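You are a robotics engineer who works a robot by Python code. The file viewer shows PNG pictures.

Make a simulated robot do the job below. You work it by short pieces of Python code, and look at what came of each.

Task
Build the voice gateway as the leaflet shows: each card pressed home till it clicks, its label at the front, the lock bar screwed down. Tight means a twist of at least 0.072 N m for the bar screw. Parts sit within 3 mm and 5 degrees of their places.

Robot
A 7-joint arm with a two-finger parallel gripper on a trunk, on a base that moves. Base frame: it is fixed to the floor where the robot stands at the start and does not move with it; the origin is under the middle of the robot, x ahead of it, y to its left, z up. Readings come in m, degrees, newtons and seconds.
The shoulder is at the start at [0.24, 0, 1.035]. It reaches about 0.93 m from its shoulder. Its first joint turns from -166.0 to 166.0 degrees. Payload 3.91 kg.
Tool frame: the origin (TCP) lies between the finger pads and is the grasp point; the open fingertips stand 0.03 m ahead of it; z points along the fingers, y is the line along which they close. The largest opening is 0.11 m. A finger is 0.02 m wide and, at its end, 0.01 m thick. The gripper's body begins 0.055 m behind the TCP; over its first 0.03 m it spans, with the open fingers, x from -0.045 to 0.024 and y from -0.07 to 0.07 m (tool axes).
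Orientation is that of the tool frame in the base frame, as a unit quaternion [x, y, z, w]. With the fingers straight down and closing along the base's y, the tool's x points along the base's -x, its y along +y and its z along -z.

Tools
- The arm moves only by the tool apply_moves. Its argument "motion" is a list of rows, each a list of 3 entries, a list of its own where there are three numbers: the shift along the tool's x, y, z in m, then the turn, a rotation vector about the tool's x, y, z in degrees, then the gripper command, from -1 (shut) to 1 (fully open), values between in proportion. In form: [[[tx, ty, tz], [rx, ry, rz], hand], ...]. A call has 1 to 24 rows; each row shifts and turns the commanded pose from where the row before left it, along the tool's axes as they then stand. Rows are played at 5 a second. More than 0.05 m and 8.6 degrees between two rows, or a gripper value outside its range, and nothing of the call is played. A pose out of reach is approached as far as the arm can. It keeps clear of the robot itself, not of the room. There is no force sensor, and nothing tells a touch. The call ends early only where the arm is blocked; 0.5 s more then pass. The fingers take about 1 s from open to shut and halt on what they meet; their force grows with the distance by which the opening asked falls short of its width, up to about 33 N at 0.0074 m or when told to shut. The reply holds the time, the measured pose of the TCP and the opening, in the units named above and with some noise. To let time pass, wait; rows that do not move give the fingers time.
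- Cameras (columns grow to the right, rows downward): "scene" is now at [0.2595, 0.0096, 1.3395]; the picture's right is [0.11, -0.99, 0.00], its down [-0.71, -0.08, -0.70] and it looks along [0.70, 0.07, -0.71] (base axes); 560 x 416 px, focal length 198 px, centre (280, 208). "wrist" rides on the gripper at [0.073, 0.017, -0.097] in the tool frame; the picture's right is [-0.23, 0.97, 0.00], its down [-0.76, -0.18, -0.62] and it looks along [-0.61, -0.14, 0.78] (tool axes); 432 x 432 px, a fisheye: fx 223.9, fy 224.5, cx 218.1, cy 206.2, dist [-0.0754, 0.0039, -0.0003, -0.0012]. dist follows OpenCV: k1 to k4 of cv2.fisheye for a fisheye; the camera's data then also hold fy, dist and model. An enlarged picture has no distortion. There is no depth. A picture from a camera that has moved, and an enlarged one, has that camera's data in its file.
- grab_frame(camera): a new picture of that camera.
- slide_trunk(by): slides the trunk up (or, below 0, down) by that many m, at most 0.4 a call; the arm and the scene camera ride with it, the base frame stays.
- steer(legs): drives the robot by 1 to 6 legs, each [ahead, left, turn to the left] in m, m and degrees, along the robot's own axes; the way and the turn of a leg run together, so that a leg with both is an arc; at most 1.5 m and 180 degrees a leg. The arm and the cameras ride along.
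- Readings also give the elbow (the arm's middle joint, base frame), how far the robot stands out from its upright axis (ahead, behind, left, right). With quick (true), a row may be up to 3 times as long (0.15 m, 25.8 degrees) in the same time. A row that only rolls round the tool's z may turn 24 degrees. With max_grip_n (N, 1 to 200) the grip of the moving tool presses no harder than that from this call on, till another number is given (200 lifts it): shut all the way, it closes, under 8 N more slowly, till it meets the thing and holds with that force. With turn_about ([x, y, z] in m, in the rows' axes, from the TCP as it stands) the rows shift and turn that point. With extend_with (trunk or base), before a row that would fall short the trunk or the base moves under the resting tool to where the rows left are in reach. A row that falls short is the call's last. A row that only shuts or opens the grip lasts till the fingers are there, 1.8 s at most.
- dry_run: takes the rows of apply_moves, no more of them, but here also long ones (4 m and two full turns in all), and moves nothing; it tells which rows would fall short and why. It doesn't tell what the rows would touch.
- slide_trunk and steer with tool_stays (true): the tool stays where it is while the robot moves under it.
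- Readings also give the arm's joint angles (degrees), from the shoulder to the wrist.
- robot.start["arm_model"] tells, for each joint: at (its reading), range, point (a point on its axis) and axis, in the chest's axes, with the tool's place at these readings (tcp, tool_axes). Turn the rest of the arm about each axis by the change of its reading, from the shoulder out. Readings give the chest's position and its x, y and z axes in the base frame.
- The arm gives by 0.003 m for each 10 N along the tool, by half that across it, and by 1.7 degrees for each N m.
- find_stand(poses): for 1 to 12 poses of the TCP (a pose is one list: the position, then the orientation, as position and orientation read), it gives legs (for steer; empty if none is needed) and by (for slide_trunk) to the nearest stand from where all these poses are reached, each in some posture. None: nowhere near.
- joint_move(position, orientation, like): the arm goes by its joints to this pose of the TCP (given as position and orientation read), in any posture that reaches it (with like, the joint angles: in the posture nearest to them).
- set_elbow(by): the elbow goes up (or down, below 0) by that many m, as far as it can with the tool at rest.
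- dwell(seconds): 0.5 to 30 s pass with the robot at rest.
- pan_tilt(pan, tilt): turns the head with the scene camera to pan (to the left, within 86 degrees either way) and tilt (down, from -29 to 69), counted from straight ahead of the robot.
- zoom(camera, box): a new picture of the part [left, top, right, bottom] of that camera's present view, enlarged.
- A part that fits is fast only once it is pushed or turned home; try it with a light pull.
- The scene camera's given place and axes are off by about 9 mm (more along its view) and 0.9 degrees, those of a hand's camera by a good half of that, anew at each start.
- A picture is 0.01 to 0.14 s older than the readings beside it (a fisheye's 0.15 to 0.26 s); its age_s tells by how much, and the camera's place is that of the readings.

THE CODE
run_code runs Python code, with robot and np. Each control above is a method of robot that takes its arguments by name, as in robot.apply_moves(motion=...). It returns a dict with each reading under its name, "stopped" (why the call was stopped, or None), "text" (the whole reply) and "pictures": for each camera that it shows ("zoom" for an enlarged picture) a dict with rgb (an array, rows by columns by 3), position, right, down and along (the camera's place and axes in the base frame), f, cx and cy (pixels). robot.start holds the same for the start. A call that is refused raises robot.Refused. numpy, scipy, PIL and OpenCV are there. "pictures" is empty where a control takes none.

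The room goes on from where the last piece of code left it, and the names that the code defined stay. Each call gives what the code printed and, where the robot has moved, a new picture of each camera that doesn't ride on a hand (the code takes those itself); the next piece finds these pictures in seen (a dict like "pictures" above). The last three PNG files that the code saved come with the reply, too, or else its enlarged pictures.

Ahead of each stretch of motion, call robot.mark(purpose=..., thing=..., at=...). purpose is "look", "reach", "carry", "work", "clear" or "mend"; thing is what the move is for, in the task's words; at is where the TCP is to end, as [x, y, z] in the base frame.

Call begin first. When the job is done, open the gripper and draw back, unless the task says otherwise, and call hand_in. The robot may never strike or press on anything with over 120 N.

Request:
begin()

```text
The code runs in /workdir/runs/start0.
t: 0.0
position: [0.4488, 0.1759, 1.1428]
orientation: [0.001, 1.0, -0.001, 0.001]
gripper_width: 0.11
joint angles: [27.4, 109.7, -44.1, 121.2, -45.8, 113.8, -68.0]
elbow: [0.5442, -0.1282, 1.1772]
trunk travel left (down, up): [-0.55, 0.132]
robot x, y, heading: [0.0028, -0.0003, -0.0]
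stands out: [0.621, 0.34, 0.34, 0.34]
chest position: [0.1402, -0.0008, 1.0342]
chest axes: [[1.0, 0.0, 0.0], [0.0, 1.0, 0.0], [0.0, 0.0, 1.0]]
head pan, tilt: [6.1, 45.3]
at 0 s; pictures: scene
```

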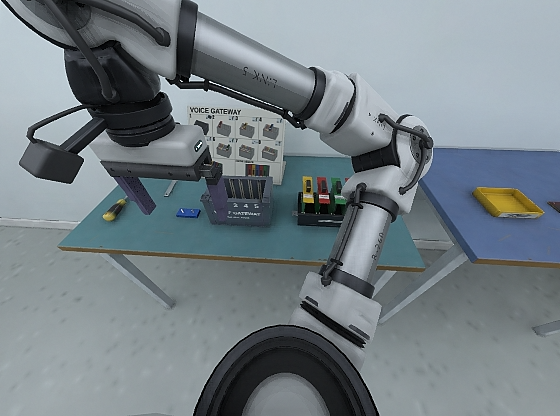

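```python
import json
from PIL import Image
print({k:v for k,v in robot.start.items() if k not in ('pictures',)})
def save(p,name):
    Image.fromarray(np.asarray(p['rgb']).astype(np.uint8)).save(name)
r=robot.zoom(camera='scene',box=[180,95,295,185]); z1=r['pictures']['zoom']; save(z1,'a.png'); print(r['text']); print(z1['rgb'].shape)
r=robot.zoom(camera='scene',box=[190,160,290,235]); z2=r['pictures']['zoom']; save(z2,'b.png')
r=robot.zoom(camera='scene',box=[275,160,375,235]); z3=r['pictures']['zoom']; save(z3,'c.png')
```

```text
{'stopped': None, 'text': 't: 0.0\nposition: [0.4488, 0.1759, 1.1428]\norientation: [0.001, 1.0, -0.001, 0.001]\ngripper_width: 0.11\njoint angles: [27.4, 109.7, -44.1, 121.2, -45.8, 113.8, -68.0]\nelbow: [0.5442, -0.1282, 1.1772]\ntrunk travel left (down, up): [-0.55, 0.132]\nrobot x, y, heading: [0.0028, -0.0003, -0.0]\nstands out: [0.621, 0.34, 0.34, 0.34]\nchest position: [0.1402, -0.0008, 1.0342]\nchest axes: [[1.0, 0.0, 0.0], [0.0, 1.0, 0.0], [0.0, 0.0, 1.0]]\nhead pan, tilt: [6.1, 45.3]', 't': 0.0, 'position': [0.4488, 0.1759, 1.1428], 'orientation': [0.001, 1.0, -0.001, 0.001], 'gripper_width': 0.11, 'joint angles': [27.4, 109.7, -44.1, 121.2, -45.8, 113.8, -68.0], 'elbow': [0.5442, -0.1282, 1.1772], 'trunk travel left (down, up)': [-0.55, 0.132], 'robot x, y, heading': [0.0028, -0.0003, -0.0], 'stands out': [0.621, 0.34, 0.34, 0.34], 'chest position': [0.1402, -0.0008, 1.0342], 'chest axes': [[1.0, 0.0, 0.0], [0.0, 1.0, 0.0], [0.0, 0.0, 1.0]], 'head pan, tilt': [6.1, 45.3], 'arm_model': {'at': [27.37, 109.66, -44.1, 121.24, -45.79, 113.81, -67.97], 'range': [[-164.0, 164.0], [-66.0, 124.0], [-147.0, 147.0], [2.0, 147.0], [-164.0, 164.0], [-115.0, 115.0], [-172.0, 172.0]], 'point': [[0.1, 0.0, 0.1], [0.1, 0.0, 0.0], [0.1903, -0.0468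, 0.0363], [0.4048, -0.1301, 0.145], [0.3923, -0.0322, 0.214], [0.3082, 0.1754, 0.3128], [0.3083, 0.1754, 0.2428]], 'axis': [[0.0, 0.0, -1.0], [-0.4598, -0.888, 0.0], [0.8362, -0.433, 0.3365], [-0.5381, -0.53, 0.6554], [-0.3436, 0.848, 0.4036], [-0.9269, -0.3753, -0.0006], [0.0006, 0.0001, -1.0]], 'slides': [False, False, False, False, False, False, False], 'tcp': [0.3084, 0.1754, 0.1078], 'tool_axes': [[-1.0, -0.0002, -0.0006], [-0.0002, 1.0, 0.0001], [0.0006, 0.0001, -1.0]]}}
4.62 times; it has an f, cx and cy of its own
(416, 560, 3)
at 0 s; pictures: a.png, b.png, c.png
```

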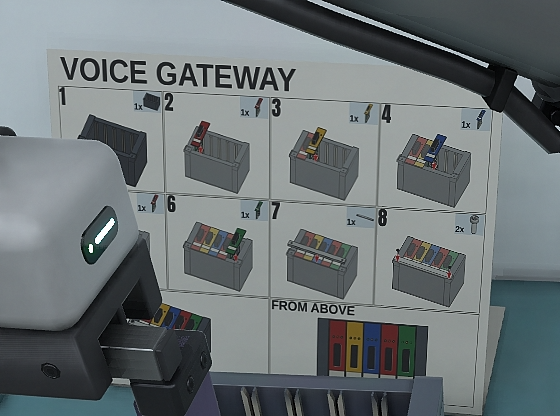

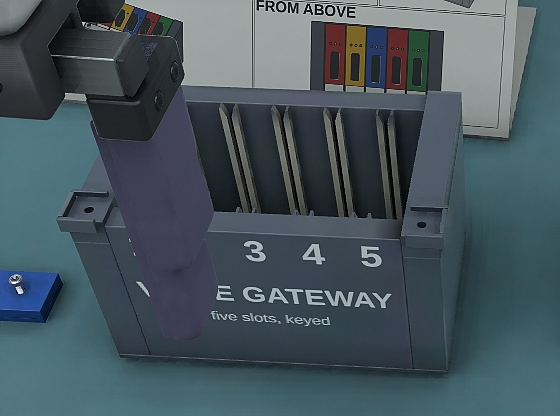

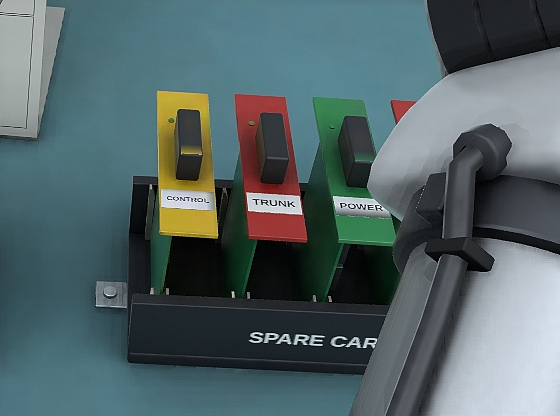

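```python
r=robot.grab_frame(camera='wrist'); w0=r['pictures']['wrist']; save(w0,'a.png'); print({k:v for k,v in w0.items() if k!='rgb'})
r=robot.zoom(camera='scene',box=[90,165,210,235]); z4=r['pictures']['zoom']; save(z4,'b.png')
r=robot.zoom(camera='scene',box=[200,108,290,178]); z5=r['pictures']['zoom']; save(z5,'c.png')
print({k:v for k,v in z5.items() if k!='rgb'})
```

```text
{'position': array([0.3752, 0.1915, 1.2406]), 'right': array([0.2271, 0.9739, 0.0012]), 'down': array([ 0.7611, -0.1783,  0.6237]), 'along': array([ 0.6076, -0.1407, -0.7816]), 'f': 223.9, 'cx': 218.1, 'cy': 206.2, 'fy': 224.5, 'dist': array([-0.0754,  0.0039, -0.0003, -0.0012]), 'model': 'fisheye', 'age_s': 0.23}
{'position': array([0.2595, 0.0096, 1.3395]), 'right': array([ 0.1064, -0.9943,  0.    ]), 'down': array([-0.707 , -0.0757, -0.7032]), 'along': array([ 0.6992,  0.0748, -0.711 ]), 'f': 1174.0, 'cx': 488.0, 'cy': 594.3, 'age_s': 0.039}
at 0 s; pictures: a.png, b.png, c.png
```

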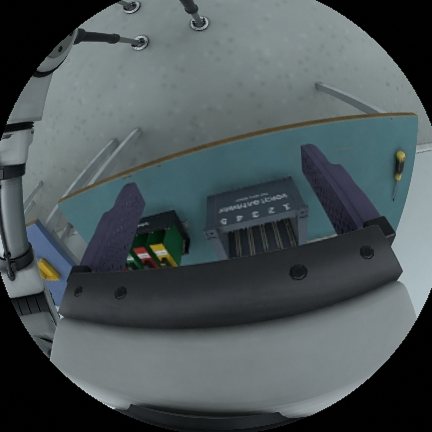

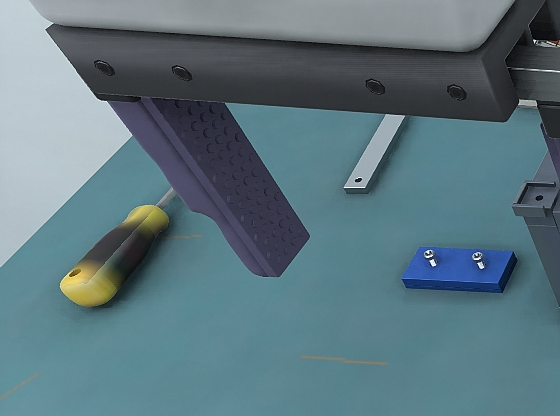

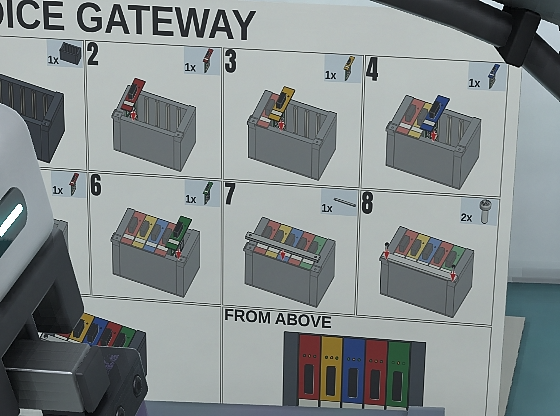

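```python
r=robot.zoom(camera='wrist',box=[110,190,210,290]); wz1=r['pictures']['zoom']; save(wz1,'a.png'); print(r['text'])
r=robot.zoom(camera='wrist',box=[195,160,325,290]); wz2=r['pictures']['zoom']; save(wz2,'b.png')
r=robot.zoom(camera='scene',box=[215,130,290,186]); z6=r['pictures']['zoom']; save(z6,'c.png');print(r['text'])
```

```text
3.58 times; it has an f, cx and cy of its own
7.43 times; it has an f, cx and cy of its own
at 0 s; pictures: a.png, b.png, c.png
```

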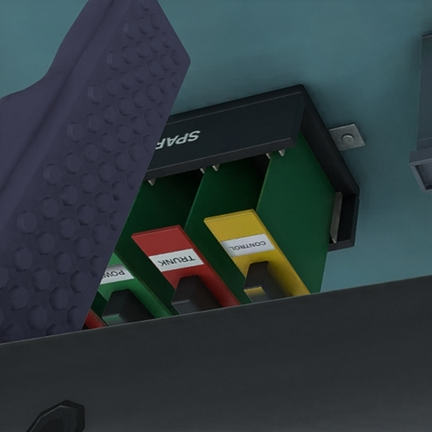

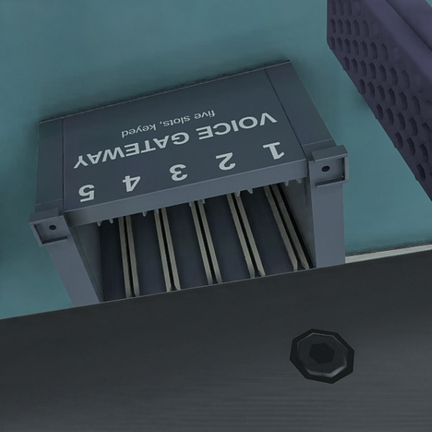

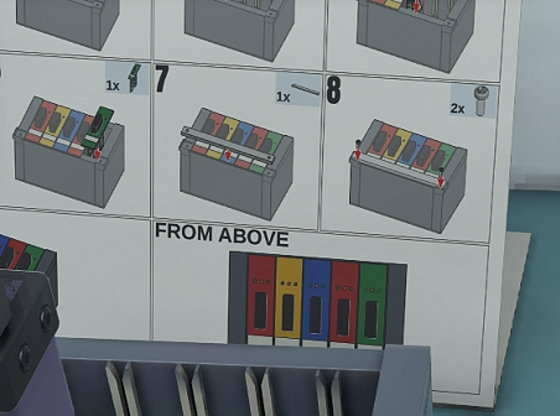

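```python
import cv2
from scipy.spatial.transform import Rotation as Rot
np.set_printoptions(precision=4,suppress=True,linewidth=160)
def camR(p): return np.array([p['right'],p['down'],p['along']],float).T
def ray_c(p,u,v):
    if p.get('model')=='fisheye':
        K=np.array([[p['f'],0,p['cx']],[0,p['fy'],p['cy']],[0,0,1.]])
        x=(u-p['cx'])/p['f']; y=(v-p['cy'])/p['fy']; td=np.hypot(x,y); th=td; k=p['dist']
        for i in range(30):
            th-= (th*(1+k[0]*th**2+k[1]*th**4+k[2]*th**6+k[3]*th**8)-td)/(1+3*k[0]*th**2+5*k[1]*th**4+7*k[2]*th**6+9*k[3]*th**8)
        return np.array([np.sin(th)*x/td,np.sin(th)*y/td,np.cos(th)])
    d=np.array([(u-p['cx'])/p['f'],(v-p['cy'])/p.get('fy',p['f']),1.]); return d/np.linalg.norm(d)
def ray(p,u,v):
    d=camR(p)@ray_c(p,u,v); return np.array(p['position'],float),d/np.linalg.norm(d)
def tri(obs):
    A=np.zeros((3,3));b=np.zeros(3);rs=[]
    for p,u,v in obs:
        o,d=ray(p,u,v);M=np.eye(3)-np.outer(d,d);A+=M;b+=M@o;rs.append((o,M))
    X=np.linalg.solve(A,b); return X,[round(float(np.linalg.norm(M@(X-o))),4) for o,M in rs]
def onz(p,u,v,z):
    o,d=ray(p,u,v); return o+d*(z-o[2])/d[2]
print({k:v for k,v in wz2.items() if k!='rgb'})
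print('holeL',tri([(z2,89,210),(wz2,326,169)]))
print('holeR',tri([(z2,422,225),(wz2,53,227)]))
print('botL',tri([(z2,120,356),(wz2,291,61)]))
print('botR',tri([(z2,447,372),(wz2,40,122)]))
print('rack bolt',tri([(z3,110,292),(wz1,347,138)]))
print('yellow FL',tri([(z3,159,235),(wz1,254,209)]))
print('yellow FR',tri([(z3,218,238),(wz1,204,219)]))
print('red FL',tri([(z3,248,239),(wz1,180,226)]))
print('red FR',tri([(z3,307,242),(wz1,131,236)]))
```

```text
{'position': array([0.3752, 0.1915, 1.2406]), 'right': array([0.2271, 0.9739, 0.0012]), 'down': array([ 0.7611, -0.1783,  0.6237]), 'along': array([ 0.6076, -0.1407, -0.7816]), 'f': 638.3, 'cx': 69.9, 'cy': 148.3, 'age_s': 0.23}
holeL (array([0.6984, 0.2987, 0.9072]), [0.0046, 0.0046])
holeR (array([0.7028, 0.103 , 0.9128]), [0.003, 0.003])
botL (array([0.6807, 0.3039, 0.7953]), [0.0055, 0.0055])
botR (array([0.6906, 0.0918, 0.7968]), [0.0038, 0.0038])
rack bolt (array([0.7706, 0.0106, 0.7958]), [0.0035, 0.0035])
yellow FL (array([ 0.7084, -0.0147,  0.9134]), [0.0016, 0.0016])
yellow FR (array([ 0.709 , -0.0476,  0.9142]), [0.0014, 0.0014])
red FL (array([ 0.7107, -0.0643,  0.9143]), [0.0008, 0.0008])
red FR (array([ 0.7102, -0.0965,  0.9161]), [0.0006, 0.0006])
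at 0 s; pictures: none, as the robot has not moved
```

```python
for i in range(4):
    r=robot.grab_frame(camera='wrist'); print({k:v for k,v in r.items() if k not in('pictures','text')}, r['pictures']['wrist']['position'], r['pictures']['wrist']['along'])
def crop(p,box,s=4,name='a.png',grid=20,pts=None):
    im=np.asarray(p['rgb'] if isinstance(p,dict) else p).astype(np.uint8)
    l,t,rr,b=box
    c=cv2.resize(im[t:b,l:rr],None,fx=s,fy=s,interpolation=cv2.INTER_CUBIC).copy()
    if grid:
        for x in range((l//grid+1)*grid,rr,grid):
            X=int((x-l+.5)*s); cv2.line(c,(X,0),(X,8),(255,255,0),1); cv2.putText(c,str(x),(X-10,20),0,0.38,(255,255,0),1)
        for y in range((t//grid+1)*grid,b,grid):
            Y=int((y-t+.5)*s); cv2.line(c,(0,Y),(8,Y),(255,255,0),1); cv2.putText(c,str(y),(10,Y+4),0,0.38,(255,255,0),1)
    if pts is not None:
        for u,v in pts: cv2.drawMarker(c,(int(round((u-l+.5)*s)),int(round((v-t+.5)*s))),(255,0,255),cv2.MARKER_CROSS,9,1)
    if name: Image.fromarray(c).save(name)
    return c
r=robot.zoom(camera='scene',box=[150,180,243,249]); z7=r['pictures']['zoom']; crop(z7,[120,120,400,300],3,'a.png')
r=robot.zoom(camera='wrist',box=[365,135,432,215]); wz3=r['pictures']['zoom']; save(wz3,'b.png');print(r['text'])
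crop(z3,[140,70,420,260],3,'c.png')
```

```text
{'stopped': None, 'taken': ''} [0.3752 0.1915 1.2406] [ 0.6076 -0.1407 -0.7816]
{'stopped': None, 'taken': ''} [0.3752 0.1915 1.2406] [ 0.6076 -0.1407 -0.7816]
{'stopped': None, 'taken': ''} [0.3752 0.1915 1.2406] [ 0.6076 -0.1407 -0.7816]
{'stopped': None, 'taken': ''} [0.3752 0.1915 1.2406] [ 0.6076 -0.1407 -0.7816]
1.78 times; it has an f, cx and cy of its own
at 0 s; pictures: a.png, b.png, c.png
```

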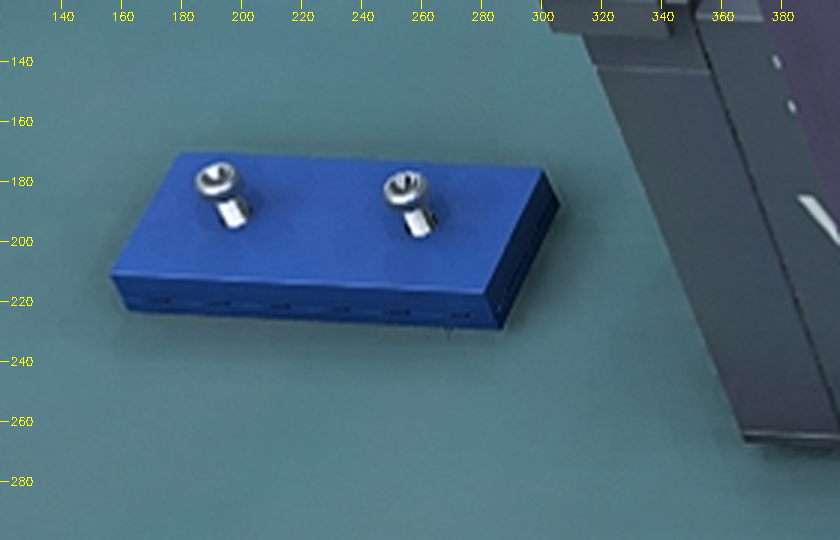

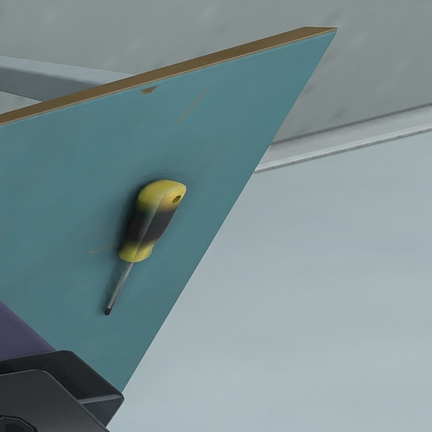

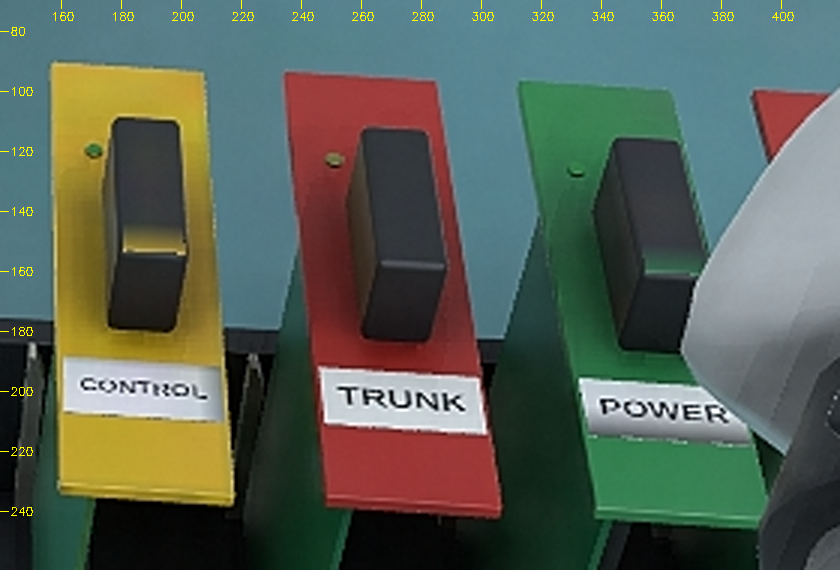

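```python
zt=0.795
for n,(u,v) in dict(redBL=(235,93),redBR=(285,96),redFL=(248,236),redFR=(306,240),hbotL=(260,182),hbotR=(282,183)).items(): print(n,onz(z3,u,v,0.915))
for zz in (0.935,0.94,0.945):
    print(zz,[onz(z3,u,v,zz) for u,v in [(260,112),(282,113),(265,157),(288,158)]])
print('screws',onz(z7,192,179,0.82),onz(z7,254,182,0.82))
print('holder',[onz(z7,u,v,zt) for u,v in [(162,223),(287,229),(306,187)]])
print('bar end',onz(z4,357,187,zt), onz(z4,396,116,zt))
print('driver butt',tri([(z4,80,295),(wz3,165,183)]),'neck',tri([(z4,156,209),(wz3,131,261)]), onz(wz3,106,314,zt+0.005))
s0=robot.start['pictures']['scene']
print('table',onz(s0,58,247,zt),onz(s0,424,267,zt),onz(wz3,336,31,zt),onz(wz3,118,398,zt),onz(wz3,0,124,zt))
print('leaflet',onz(z2,509,137,zt), onz(z2,64,98,zt))
print('chassis top', [onz(z2,u,v,0.908) for u,v in [(461,93),(427,91),(402,220),(405,237)]])
```

```text
redBL [ 0.8474 -0.0604  0.915 ]
redBR [ 0.8476 -0.0923  0.915 ]
redFL [ 0.7136 -0.0644  0.915 ]
redFR [ 0.7138 -0.0965  0.915 ]
hbotL [ 0.7608 -0.0729  0.915 ]
hbotR [ 0.7613 -0.0858  0.915 ]
0.935 [array([ 0.8021, -0.0716,  0.935 ]), array([ 0.8025, -0.0848,  0.935 ]), array([ 0.7596, -0.0728,  0.935 ]), array([ 0.7601, -0.0859,  0.935 ])]
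0.94 [array([ 0.7954, -0.0706,  0.94  ]), array([ 0.7958, -0.0836,  0.94  ]), array([ 0.7534, -0.0718,  0.94  ]), array([ 0.7539, -0.0847,  0.94  ])]
0.945 [array([ 0.7887, -0.0696,  0.945 ]), array([ 0.7891, -0.0824,  0.945 ]), array([ 0.7473, -0.0707,  0.945 ]), array([ 0.7477, -0.0835,  0.945 ])]
screws [0.7235 0.4211 0.82  ] [0.7251 0.3825 0.82  ]
holder [array([0.7077, 0.4422, 0.795 ]), array([0.7111, 0.3636, 0.795 ]), array([0.7467, 0.3658, 0.795 ])]
bar end [0.8173 0.5413 0.795 ] [0.919  0.5561 0.795 ]
driver butt (array([0.5609, 0.5194, 0.9389]), [0.0059, 0.0059]) neck (array([0.6646, 0.5682, 0.9022]), [0.0077, 0.0077]) [0.8298 0.6927 0.8   ]
table [0.5415 0.7637 0.795 ] [ 0.5939 -0.3879  0.795 ] [0.525  0.7648 0.795 ] [1.0362 0.7922 0.795 ] [0.539  0.4907 0.795 ]
leaflet [0.9385 0.0766 0.795 ] [0.9504 0.4464 0.795 ]
chassis top [array([0.84  , 0.0987, 0.908 ]), array([0.8398, 0.1212, 0.908 ]), array([0.715 , 0.1164, 0.908 ]), array([0.7012, 0.1123, 0.908 ])]
at 0 s; pictures: none, as the robot has not moved
```

```python
import pickle
from scipy.spatial.transform import Slerp
R0=Rot.from_quat([0,1,0,0])
def Rz(a): return Rot.from_euler('z',a,degrees=True)
def Ry(a): return Rot.from_euler('y',a,degrees=True)
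def Rx(a): return Rot.from_euler('x',a,degrees=True)
S=dict(p=np.array(robot.start['position']),R=Rot.from_quat(robot.start['orientation']),g=1.0,last=robot.start)
LOG=[]
def G(w): return float(np.clip(w/0.11*2-1,-1,1))
def rows_from(poses,p=None,R=None):
    p=S['p'] if p is None else p; R=S['R'] if R is None else R; rows=[]
    for q,Q,g in poses:
        rows.append([[float(x) for x in R.inv().apply(q-p)],[float(x) for x in (R.inv()*Q).as_rotvec(degrees=True)],float(g)]); p,R=q,Q
    return rows
def path(wps,v=0.035,w=7.0,blend=0.03,g=None,gspan=(0,1),ease=True,n=None):
    # wps: list of (pos,Rot or None); rounded corners, eased speed
    P=[S['p']];RR=[S['R']]
    for q,Q in wps: P.append(np.array(q,float)); RR.append(RR[-1] if Q is None else Q)
    seg=[max(np.linalg.norm(P[i+1]-P[i])/v,np.degrees((RR[i].inv()*RR[i+1]).magnitude())/w,1e-6) for i in range(len(P)-1)]
    T=np.r_[0,np.cumsum(seg)]; sl=Slerp(T,Rot.concatenate(RR)); P=np.array(P)
    def lin(t): return np.array([np.interp(t,T,P[:,k]) for k in range(3)])
    def pos(t):
        for i in range(1,len(P)-1):
            b=min(blend/v,seg[i-1]*.5,seg[i]*.5)
            if b>0 and abs(t-T[i])<b:
                s=(t-T[i]+b)/(2*b); return (1-s)**2*lin(T[i]-b)+2*s*(1-s)*P[i]+s*s*lin(T[i]+b)
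        return lin(t)
    L=T[-1]
    if n is None: n=max(1,int(np.ceil(L+(1.5 if ease and L>1 else 0))))
    sp=np.ones(n)
    if ease and n>=4: sp[0]=sp[-1]=0.4; sp[1]=sp[-2]=0.85
    ts=np.cumsum(sp)/sp.sum()*L; g0=S['g']; g1=g0 if g is None else g
    out=[]
    for i,t in enumerate(ts):
        t=min(t,L); f=np.clip(((i+1)/n-gspan[0])/(gspan[1]-gspan[0]),0,1)
        out.append((pos(t),sl(t),g0+(g1-g0)*f))
    return out
def report(r):
    p=np.array(r['position']);R=Rot.from_quat(r['orientation'])
    print('t',r['t'],'stop',r['stopped'],'pos',p,'d(mm)',((p-S['p'])*1000).round(1),'drot',(R*S['R'].inv()).as_rotvec(degrees=True).round(2),'w',r['gripper_width'],'q',r['joint angles'])
def play(poses,**kw):
    for i in range(0,len(poses),24):
        ch=poses[i:i+24]
        r=robot.apply_moves(motion=rows_from(ch),**kw)
        S['p'],S['R'],S['g']=ch[-1]; S['last']=r; LOG.append((S['p'].copy(),S['R'].as_quat(),{k:v for k,v in r.items() if k!='pictures'}))
        if r['stopped']: print(r['text']); break
    report(r); return r
def go(wps,kw={},**k): return play(path(wps,**k),**kw)
def dry(poses): print(robot.dry_run(motion=rows_from(poses[:24]))['text'])
def proj_c(p,Xc):
    Xc=np.atleast_2d(Xc)
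    if p.get('model')=='fisheye':
        rr=np.hypot(Xc[:,0],Xc[:,1]); th=np.arctan2(rr,Xc[:,2]);k=p['dist']; td=th*(1+k[0]*th**2+k[1]*th**4+k[2]*th**6+k[3]*th**8)
        return np.c_[p['f']*td*Xc[:,0]/rr+p['cx'],p['fy']*td*Xc[:,1]/rr+p['cy']]
    return np.c_[p['f']*Xc[:,0]/Xc[:,2]+p['cx'],p.get('fy',p['f'])*Xc[:,1]/Xc[:,2]+p['cy']]
def proj(p,X): return proj_c(p,(np.atleast_2d(X)-p['position'])@camR(p))
VIEW={}
def tag(p,cam,name):
    p=dict(p); p['cam']=cam; p['tp']=np.array(S['last']['position']); p['tq']=np.array(S['last']['orientation']); p['cp']=S['p'].copy(); p['cq']=S['R'].as_quat(); p['stand']=len(LOG); p['name']=name; VIEW[name]=p; return p
def grab(cam,name): return tag(robot.grab_frame(camera=cam)['pictures'][cam],cam,name)
def zm(cam,box,name): return tag(robot.zoom(camera=cam,box=[int(round(b)) for b in box])['pictures']['zoom'],cam,name)
def zat(full,X,half,name):
    u,v=proj(full,X)[0]; H,W=full['rgb'].shape[:2]; hu=half*W/H
    u=np.clip(u,hu,W-hu); v=np.clip(v,half,H-half)
    return zm(full['cam'],[u-hu,v-half,u+hu,v+half],name)
for n,p in dict(z1=z1,z2=z2,z3=z3,z4=z4,z7=z7).items(): tag(p,'scene',n)
for n,p in dict(w0=w0,wz1=wz1,wz2=wz2,wz3=wz3).items(): tag(p,'wrist',n)
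zat(VIEW['w0'],[0.70,0.27,0.87],38,'w0L'); zat(VIEW['w0'],[0.70,0.13,0.87],38,'w0R'); zat(VIEW['w0'],[0.72,-0.05,0.89],38,'w0K')
robot.mark(purpose='reach',thing='red TRUNK card',at=[0.782,-0.079,0.948])
go([([0.64,0.03,1.08],R0)],g=G(0.034))
w1=grab('wrist','w1'); crop(w1,[0,0,432,432],2,'a.png',grid=0)
```

```text
t 2.3 stop None pos [0.6392 0.0314 1.0804] d(mm) [-0.8  1.4  0.4] drot [-0.    0.11  0.34] w 0.0336 q [56.1, 110.6, -64.7, 109.7, -61.0, 105.1, -118.0]
at 2 s; pictures: scene, a.png
```

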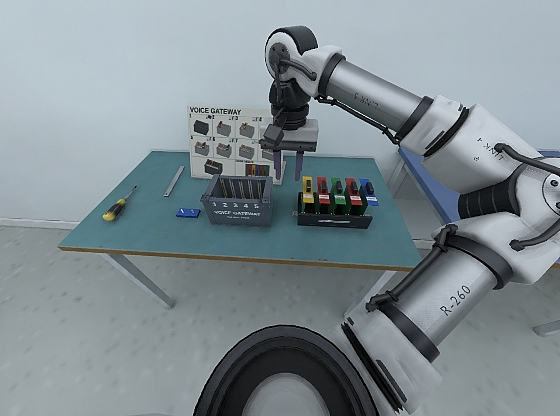

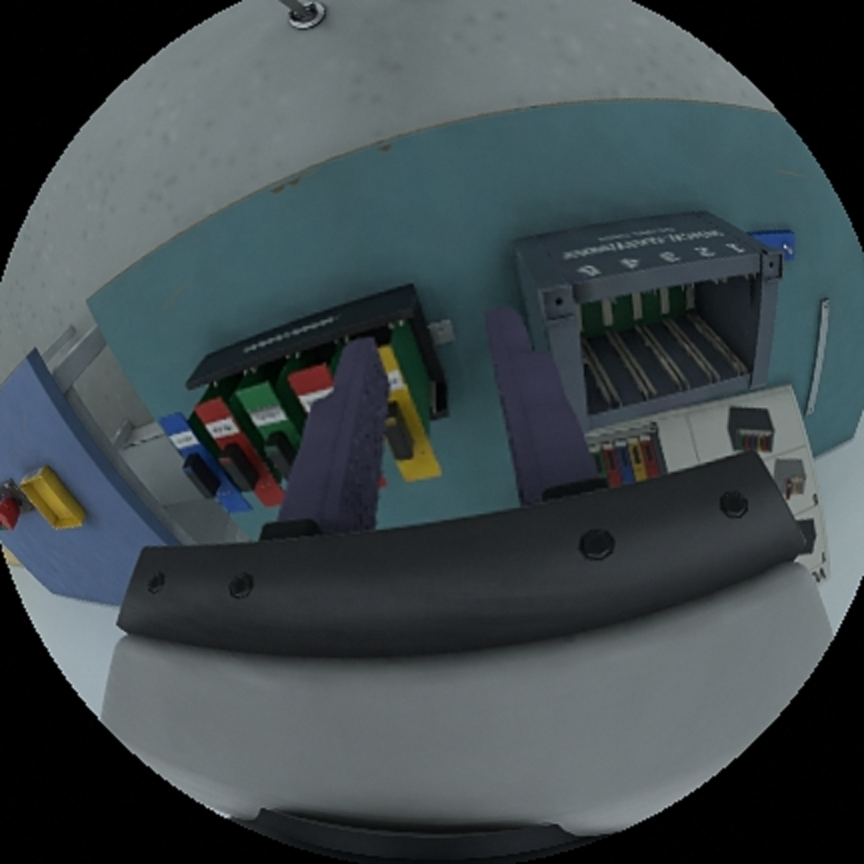

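```python
s1=grab('scene','s1')
a=zm('scene',[285,160,378,229],'s1K'); crop(a,[0,0,560,416],2,'a.png',grid=0)
a=zm('scene',[180,100,273,169],'s1La'); crop(a,[0,0,560,416],2,'b.png',grid=0)
a=zm('scene',[190,135,283,204],'s1Lb'); crop(a,[0,0,560,416],2,'c.png',grid=0)
```

```text
at 2 s; pictures: a.png, b.png, c.png
```

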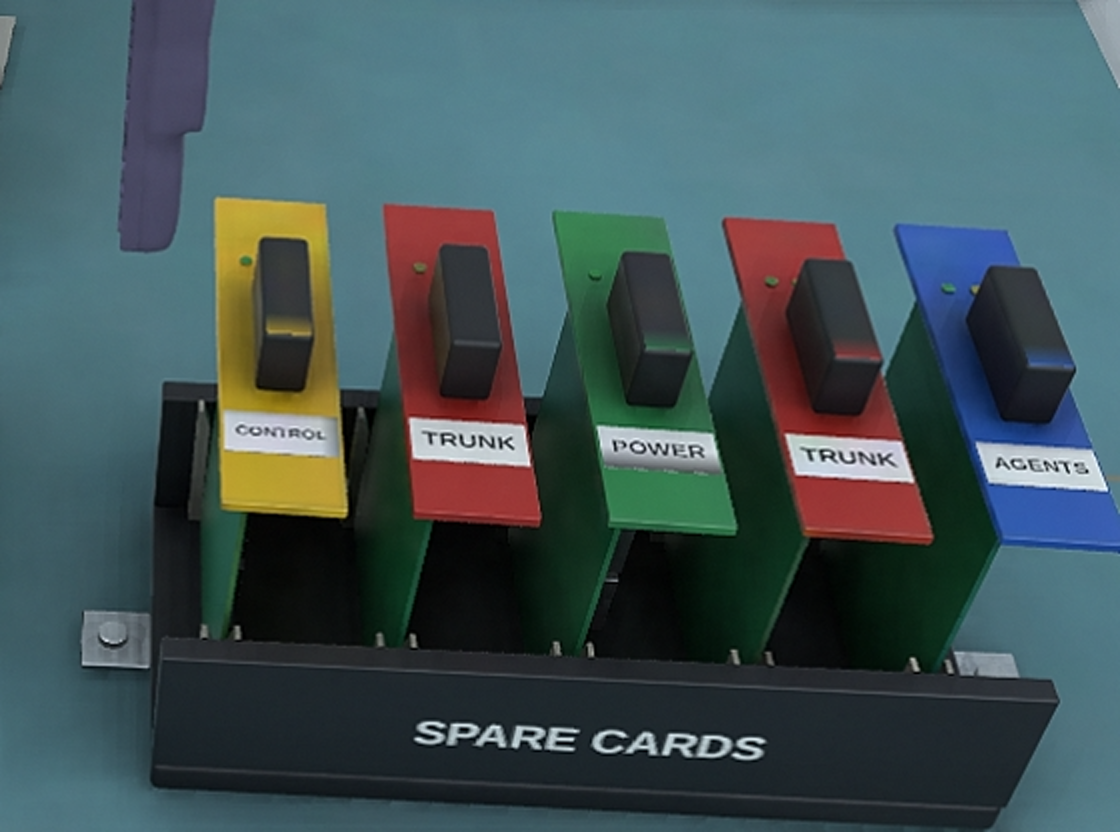

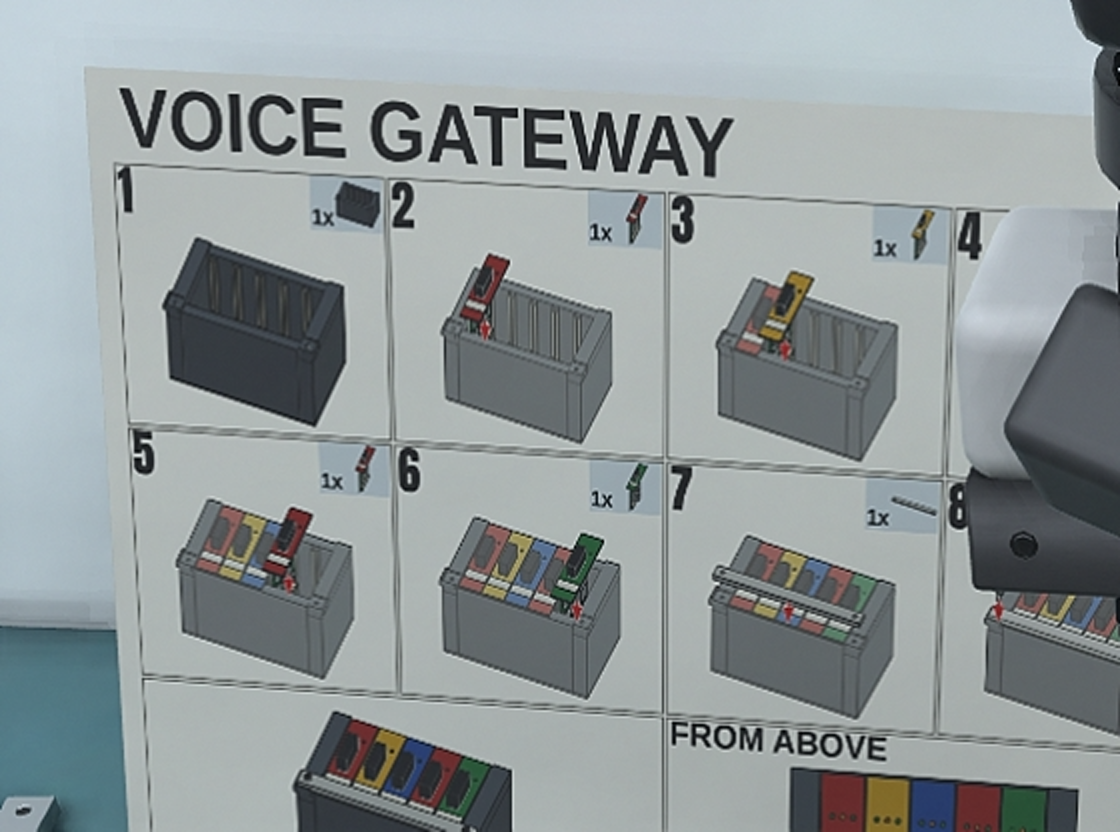

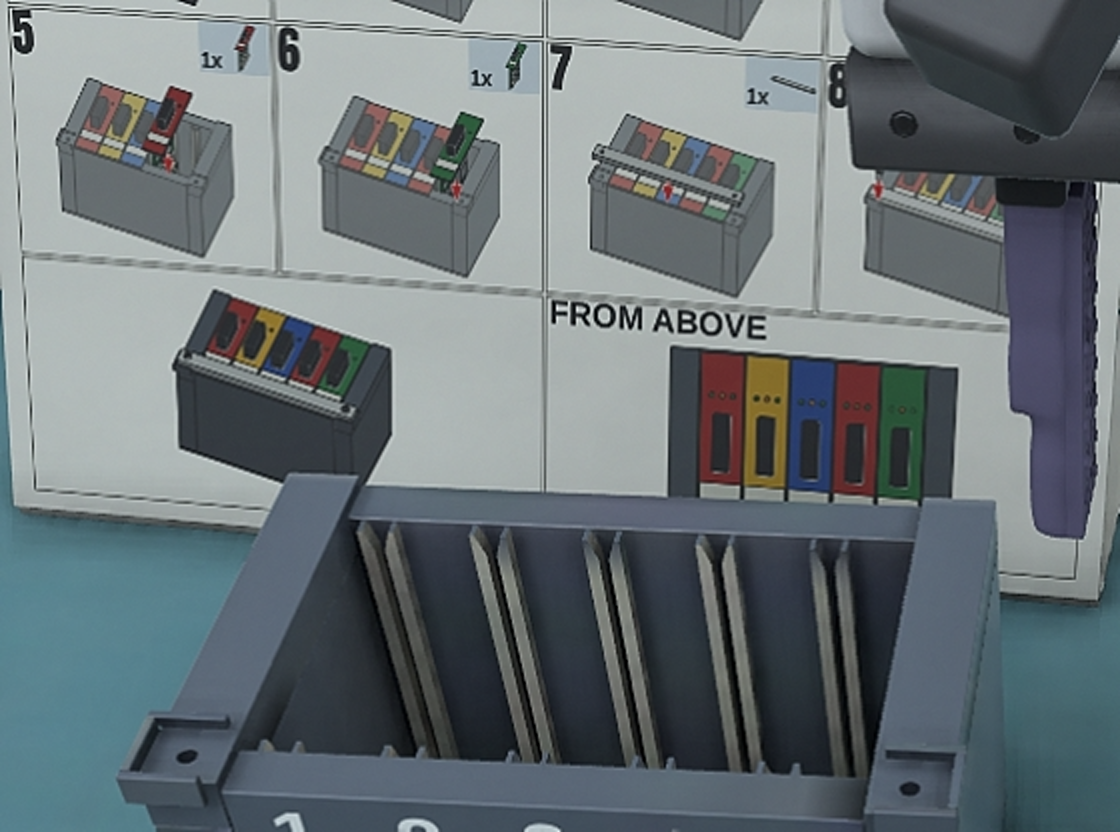

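```python
a=zm('scene',[192,162,285,231],'s1C')
a=zm('wrist',[250,95,400,245],'w1C'); crop(a,[0,0,432,432],2,'a.png',grid=40)
a=zm('wrist',[75,130,235,290],'w1K'); crop(a,[0,0,432,432],2,'b.png',grid=40)
for n,b in dict(w1Ca=[255,105,327,177],w1Cb=[325,95,397,167],w1Cc=[265,160,337,232],w1Cd=[325,145,397,217],w1Ka=[160,135,232,207],w1Kb=[160,180,232,252],w1Kc=[105,165,177,237],w1Kd=[75,195,147,267]).items(): zm('wrist',b,n)
a=zm('wrist',[285,200,345,260],'w1Leaf')
c1=crop(a,[0,0,432,432],2,None,grid=0)
c2=crop(VIEW['s1Lb'],[330,165,486,260],6,None,grid=0)
im=np.zeros((864+c2.shape[0],max(864,c2.shape[1]),3),np.uint8); im[:864,:864]=c1; im[864:,:c2.shape[1]]=c2; Image.fromarray(im).save('c.png')
```

```text
at 2 s; pictures: a.png, b.png, c.png
```

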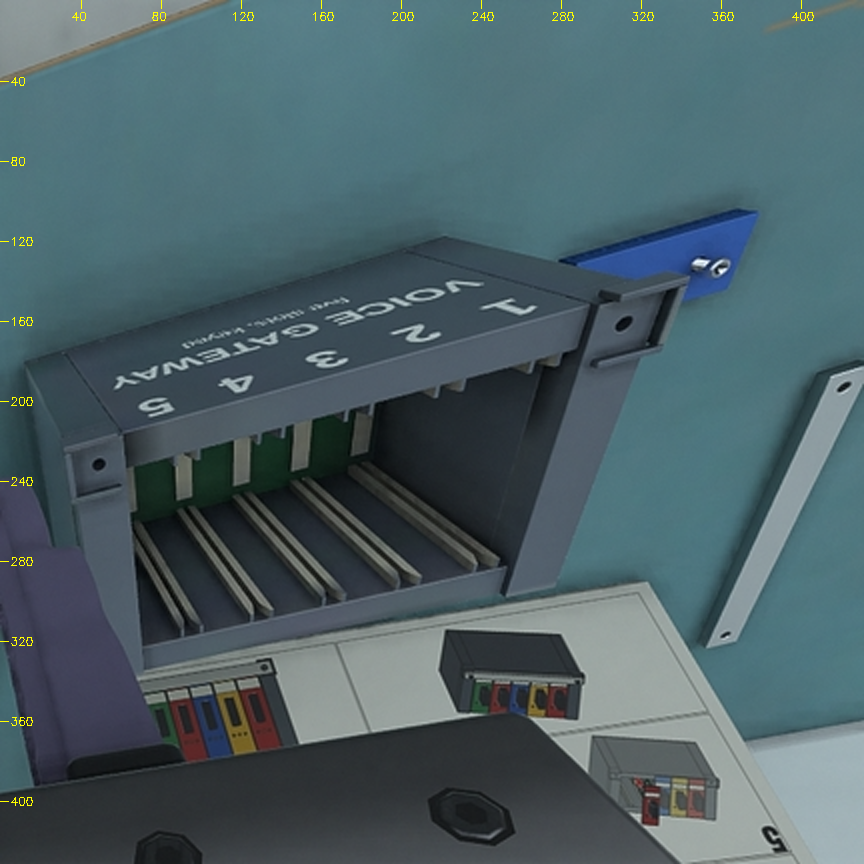

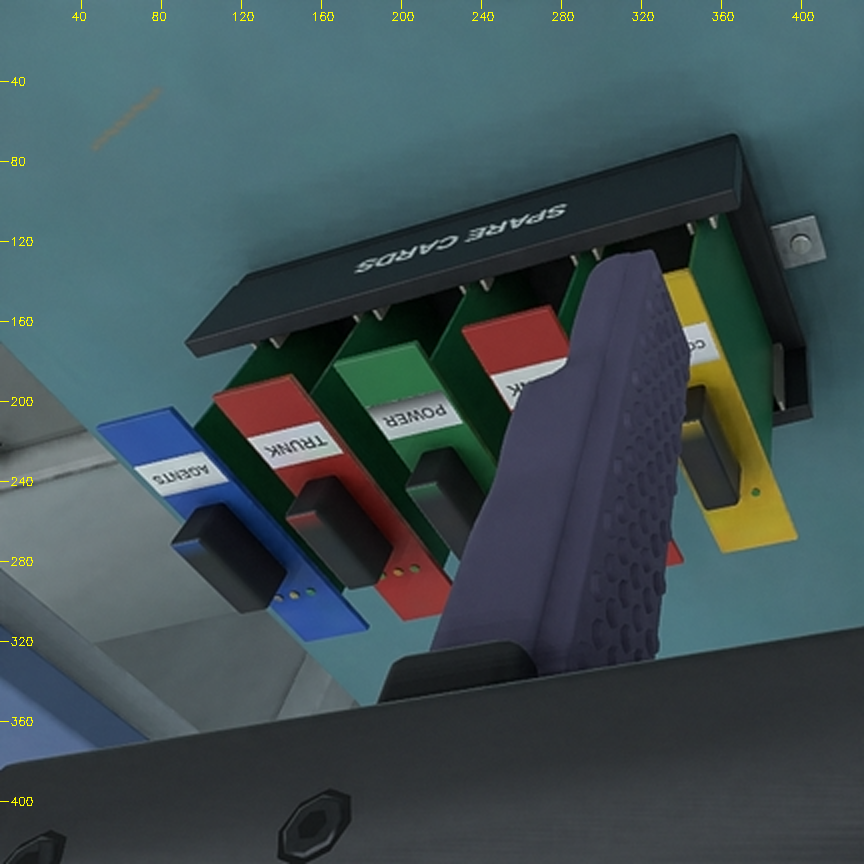

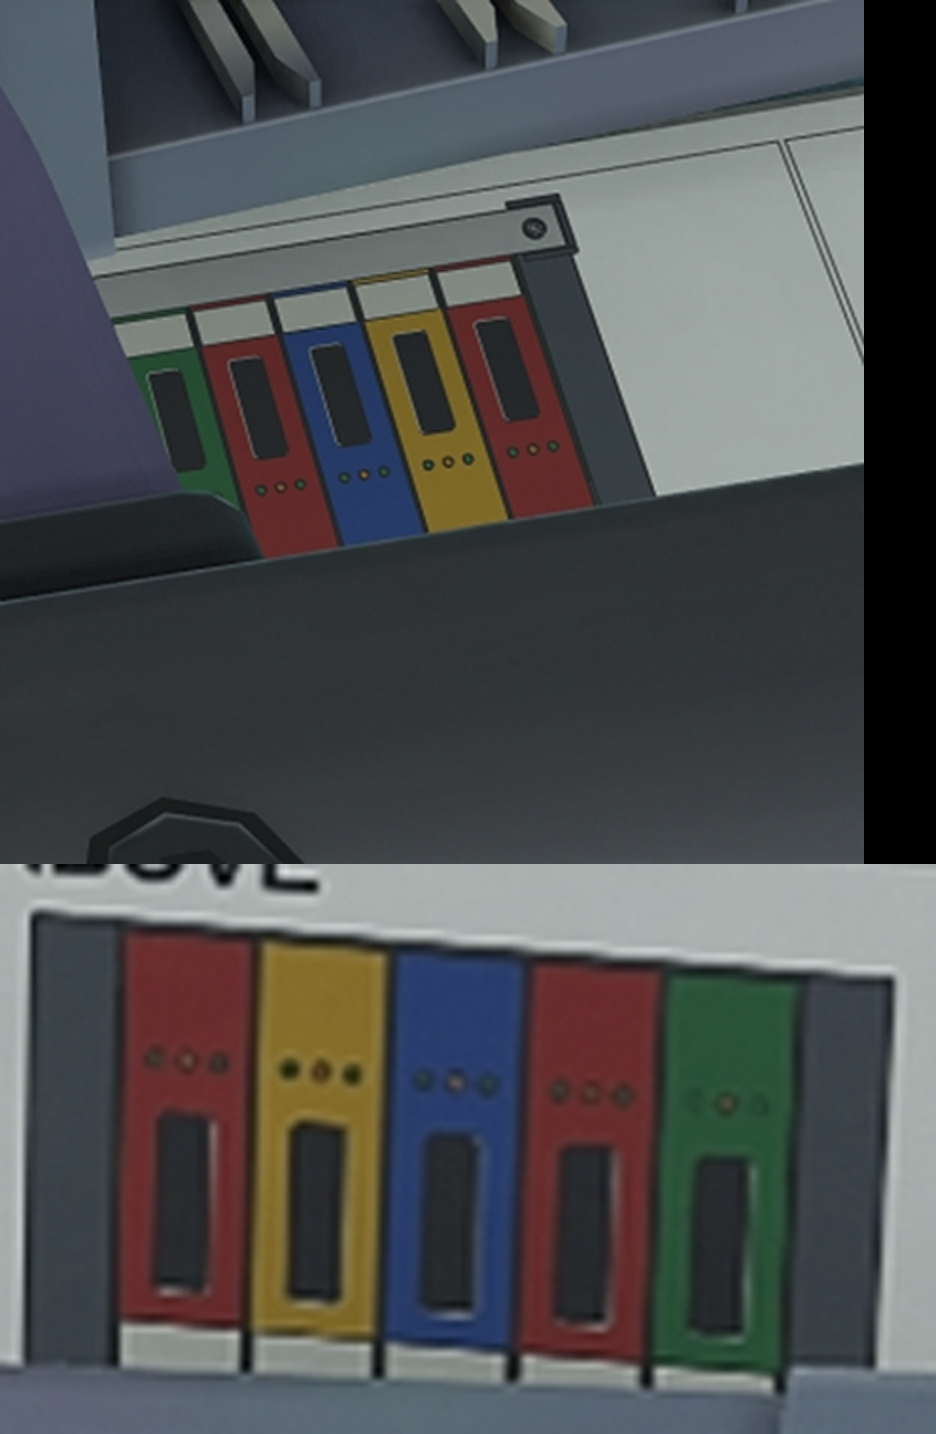

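```python
from scipy.optimize import least_squares
OBS=[]
def add(view,s,d,off=(0,0)):
    for k,(u,v) in d.items(): OBS.append((view,k,(u+.5)/s-.5+off[0],(v+.5)/s-.5+off[1]))
add('s1K',2,dict(yBL=(216,198),yBR=(326,205),yFL=(222,508),yFR=(347,513),rBL=(384,205),rBR=(493,211),rFL=(417,515),rFR=(540,521),gBL=(553,211),gBR=(663,218),gFL=(610,524),gFR=(736,529),qBL=(723,218),qBR=(834,224),qFL=(804,533),qFR=(932,539),bBL=(894,225),bBR=(1005,231),bFL=(1000,541),bolt=(112,632)))
add('w1K',2,dict(yFL=(688,270),yBL=(797,538),yBR=(722,552),rFL=(553,308),rFR=(463,329),rBL=(682,561),gFL=(415,342),gFR=(334,362),qFL=(292,376),qFR=(214,395),qBR=(404,620),bFL=(171,409),bBL=(369,628),bBR=(304,641),bolt=(801,243)))
add('w1C',2,dict(hL=(624,323),hR=(98,464),cbL=(447,237),cbR=(25,362),tBLo=(556,582),tBLi=(504,596),barA=(844,386),barB=(726,635),scA=(720,267)))
add('s1Lb',2,dict(hL=(186,756),hR=(909,788),tBLo=(288,475),tBLi=(358,477)))
add('z2',1,dict(cbL=(120,356),cbR=(447,372)))
add('z4',1,dict(barA=(358.5,180)))
add('z7',1,dict(scA=(192,179)))
add('s1La',2,dict(barB=(24,810)))
add('wz2',1,dict(hL=(326,169),hR=(53,227),cbL=(291,61),cbR=(40,122)))
add('wz1',1,dict(bolt=(347,138),yFL=(254,210),yFR=(204,220),rFL=(180,227),rFR=(131,237)))
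CAL=dict(wrist=np.zeros(6),scene=np.zeros(6)); DP={}
def cpose(p,cal=None,dp=None):
    c=(cal or CAL)[p['cam']]; Rc=camR(p); U,_,Vt=np.linalg.svd(Rc); Rc=U@Vt
    o=p['position']+Rc@c[:3]; Rc=Rc@Rot.from_rotvec(c[3:]).as_matrix()
    d=(DP if dp is None else dp).get(p['stand']) if p['cam']=='wrist' else None
    if d is not None:
        Q=Rot.from_rotvec(d[3:]).as_matrix(); o=p['tp']+Q@(o-p['tp'])+d[:3]; Rc=Q@Rc
    return o,Rc
def cproj(p,X,cal=None,dp=None):
    o,Rc=cpose(p,cal,dp); return proj_c(p,(np.atleast_2d(X)-o)@Rc)
def cv_(p):
    o,Rc=cpose(p); q=dict(p); q.update(position=o,right=Rc[:,0],down=Rc[:,1],along=Rc[:,2]); return q
names=sorted({o[1] for o in OBS if len({(VIEW[x[0]]['cam'],VIEW[x[0]]['stand'] if VIEW[x[0]]['cam']=='wrist' else 0) for x in OBS if x[1]==o[1]})>1})
X0={k:tri([(VIEW[v],a,b) for v,kk,a,b in OBS if kk==k])[0] for k in names}
def res(x):
    cal=dict(wrist=x[:6],scene=x[6:12]); P=dict(zip(names,x[12:].reshape(-1,3))); r=[]
    for v,k,a,b in OBS:
        if k in P: r+=list((cproj(VIEW[v],P[k],cal)[0]-[a,b])/1.0)
    r+=list(x[:3]/0.003)+list(x[3:6]/0.006)+list(x[6:9]/0.006)+list(x[9:12]/0.01)
    return np.array(r)
sol=least_squares(res,np.r_[np.zeros(12),np.concatenate([X0[k] for k in names])],loss='soft_l1',x_scale=0.01)
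CAL=dict(wrist=sol.x[:6],scene=sol.x[6:12]); PT=dict(zip(names,sol.x[12:].reshape(-1,3)))
print(CAL,np.sqrt(np.mean(sol.fun**2)))
for k in names: print(k,PT[k])
print(VIEW['s1']['position'],VIEW['s1']['along'],S['last']['chest position'])
```

```text
{'wrist': array([ 0.0003, -0.0006,  0.0012,  0.0073,  0.0036,  0.0109]), 'scene': array([ 0.0007, -0.0027, -0.007 , -0.0202, -0.0046, -0.0063])} 0.4796430876650166
bBL [ 0.8512 -0.2102  0.9046]
bBR [ 0.8506 -0.2419  0.9058]
bFL [ 0.7178 -0.2159  0.906 ]
barA [0.8107 0.5486 0.7865]
barB [1.     0.5716 0.7879]
bolt [0.7701 0.0118 0.7838]
cbL [0.6791 0.3101 0.7826]
cbR [0.6898 0.0939 0.7832]
gFL [ 0.7125 -0.1158  0.9058]
gFR [ 0.7139 -0.148   0.906 ]
hL [0.6892 0.2998 0.9071]
hR [0.6986 0.1052 0.9075]
qBR [ 0.8506 -0.1928  0.9038]
qFL [ 0.716  -0.1661  0.9048]
qFR [ 0.7174 -0.1988  0.9048]
rBL [ 0.842  -0.0589  0.9055]
rFL [ 0.7122 -0.0659  0.9036]
rFR [ 0.711  -0.0976  0.9062]
scA [0.7186 0.4327 0.8024]
tBLi [0.8152 0.2947 0.9055]
tBLo [0.8098 0.314  0.9085]
yBL [ 0.8418 -0.0086  0.9038]
yBR [ 0.8437 -0.0418  0.9027]
yFL [ 0.7085 -0.0151  0.9041]
yFR [ 0.7081 -0.0474  0.9059]
[0.2597 0.0096 1.3396] [ 0.6991  0.0748 -0.7111] [0.1403, -0.0008, 1.0343]
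at 2 s; pictures: none, as the robot has not moved
```

```python
RY=Rz(2.7)*R0
go([([0.773,-0.078,1.03],RY),([0.773,-0.078,0.99],RY)],g=G(0.034))
w2=grab('wrist','w2'); crop(w2,[0,0,432,432],2,'a.png',grid=0)
a=zm('wrist',[135,110,295,270],'w2K'); crop(a,[0,0,432,432],2,'b.png',grid=40)
a=zm('scene',[285,150,378,219],'s2K'); crop(a,[0,0,560,416],2,'c.png',grid=0)
```

```text
t 4.4 stop None pos [ 0.7729 -0.0791  0.9885] d(mm) [-0.1 -1.1 -1.5] drot [0.   0.   0.28] w 0.0336 q [54.7, 103.6, -80.3, 89.4, -76.3, 99.7, -145.9]
at 4 s; pictures: scene, a.png, b.png, c.png
```

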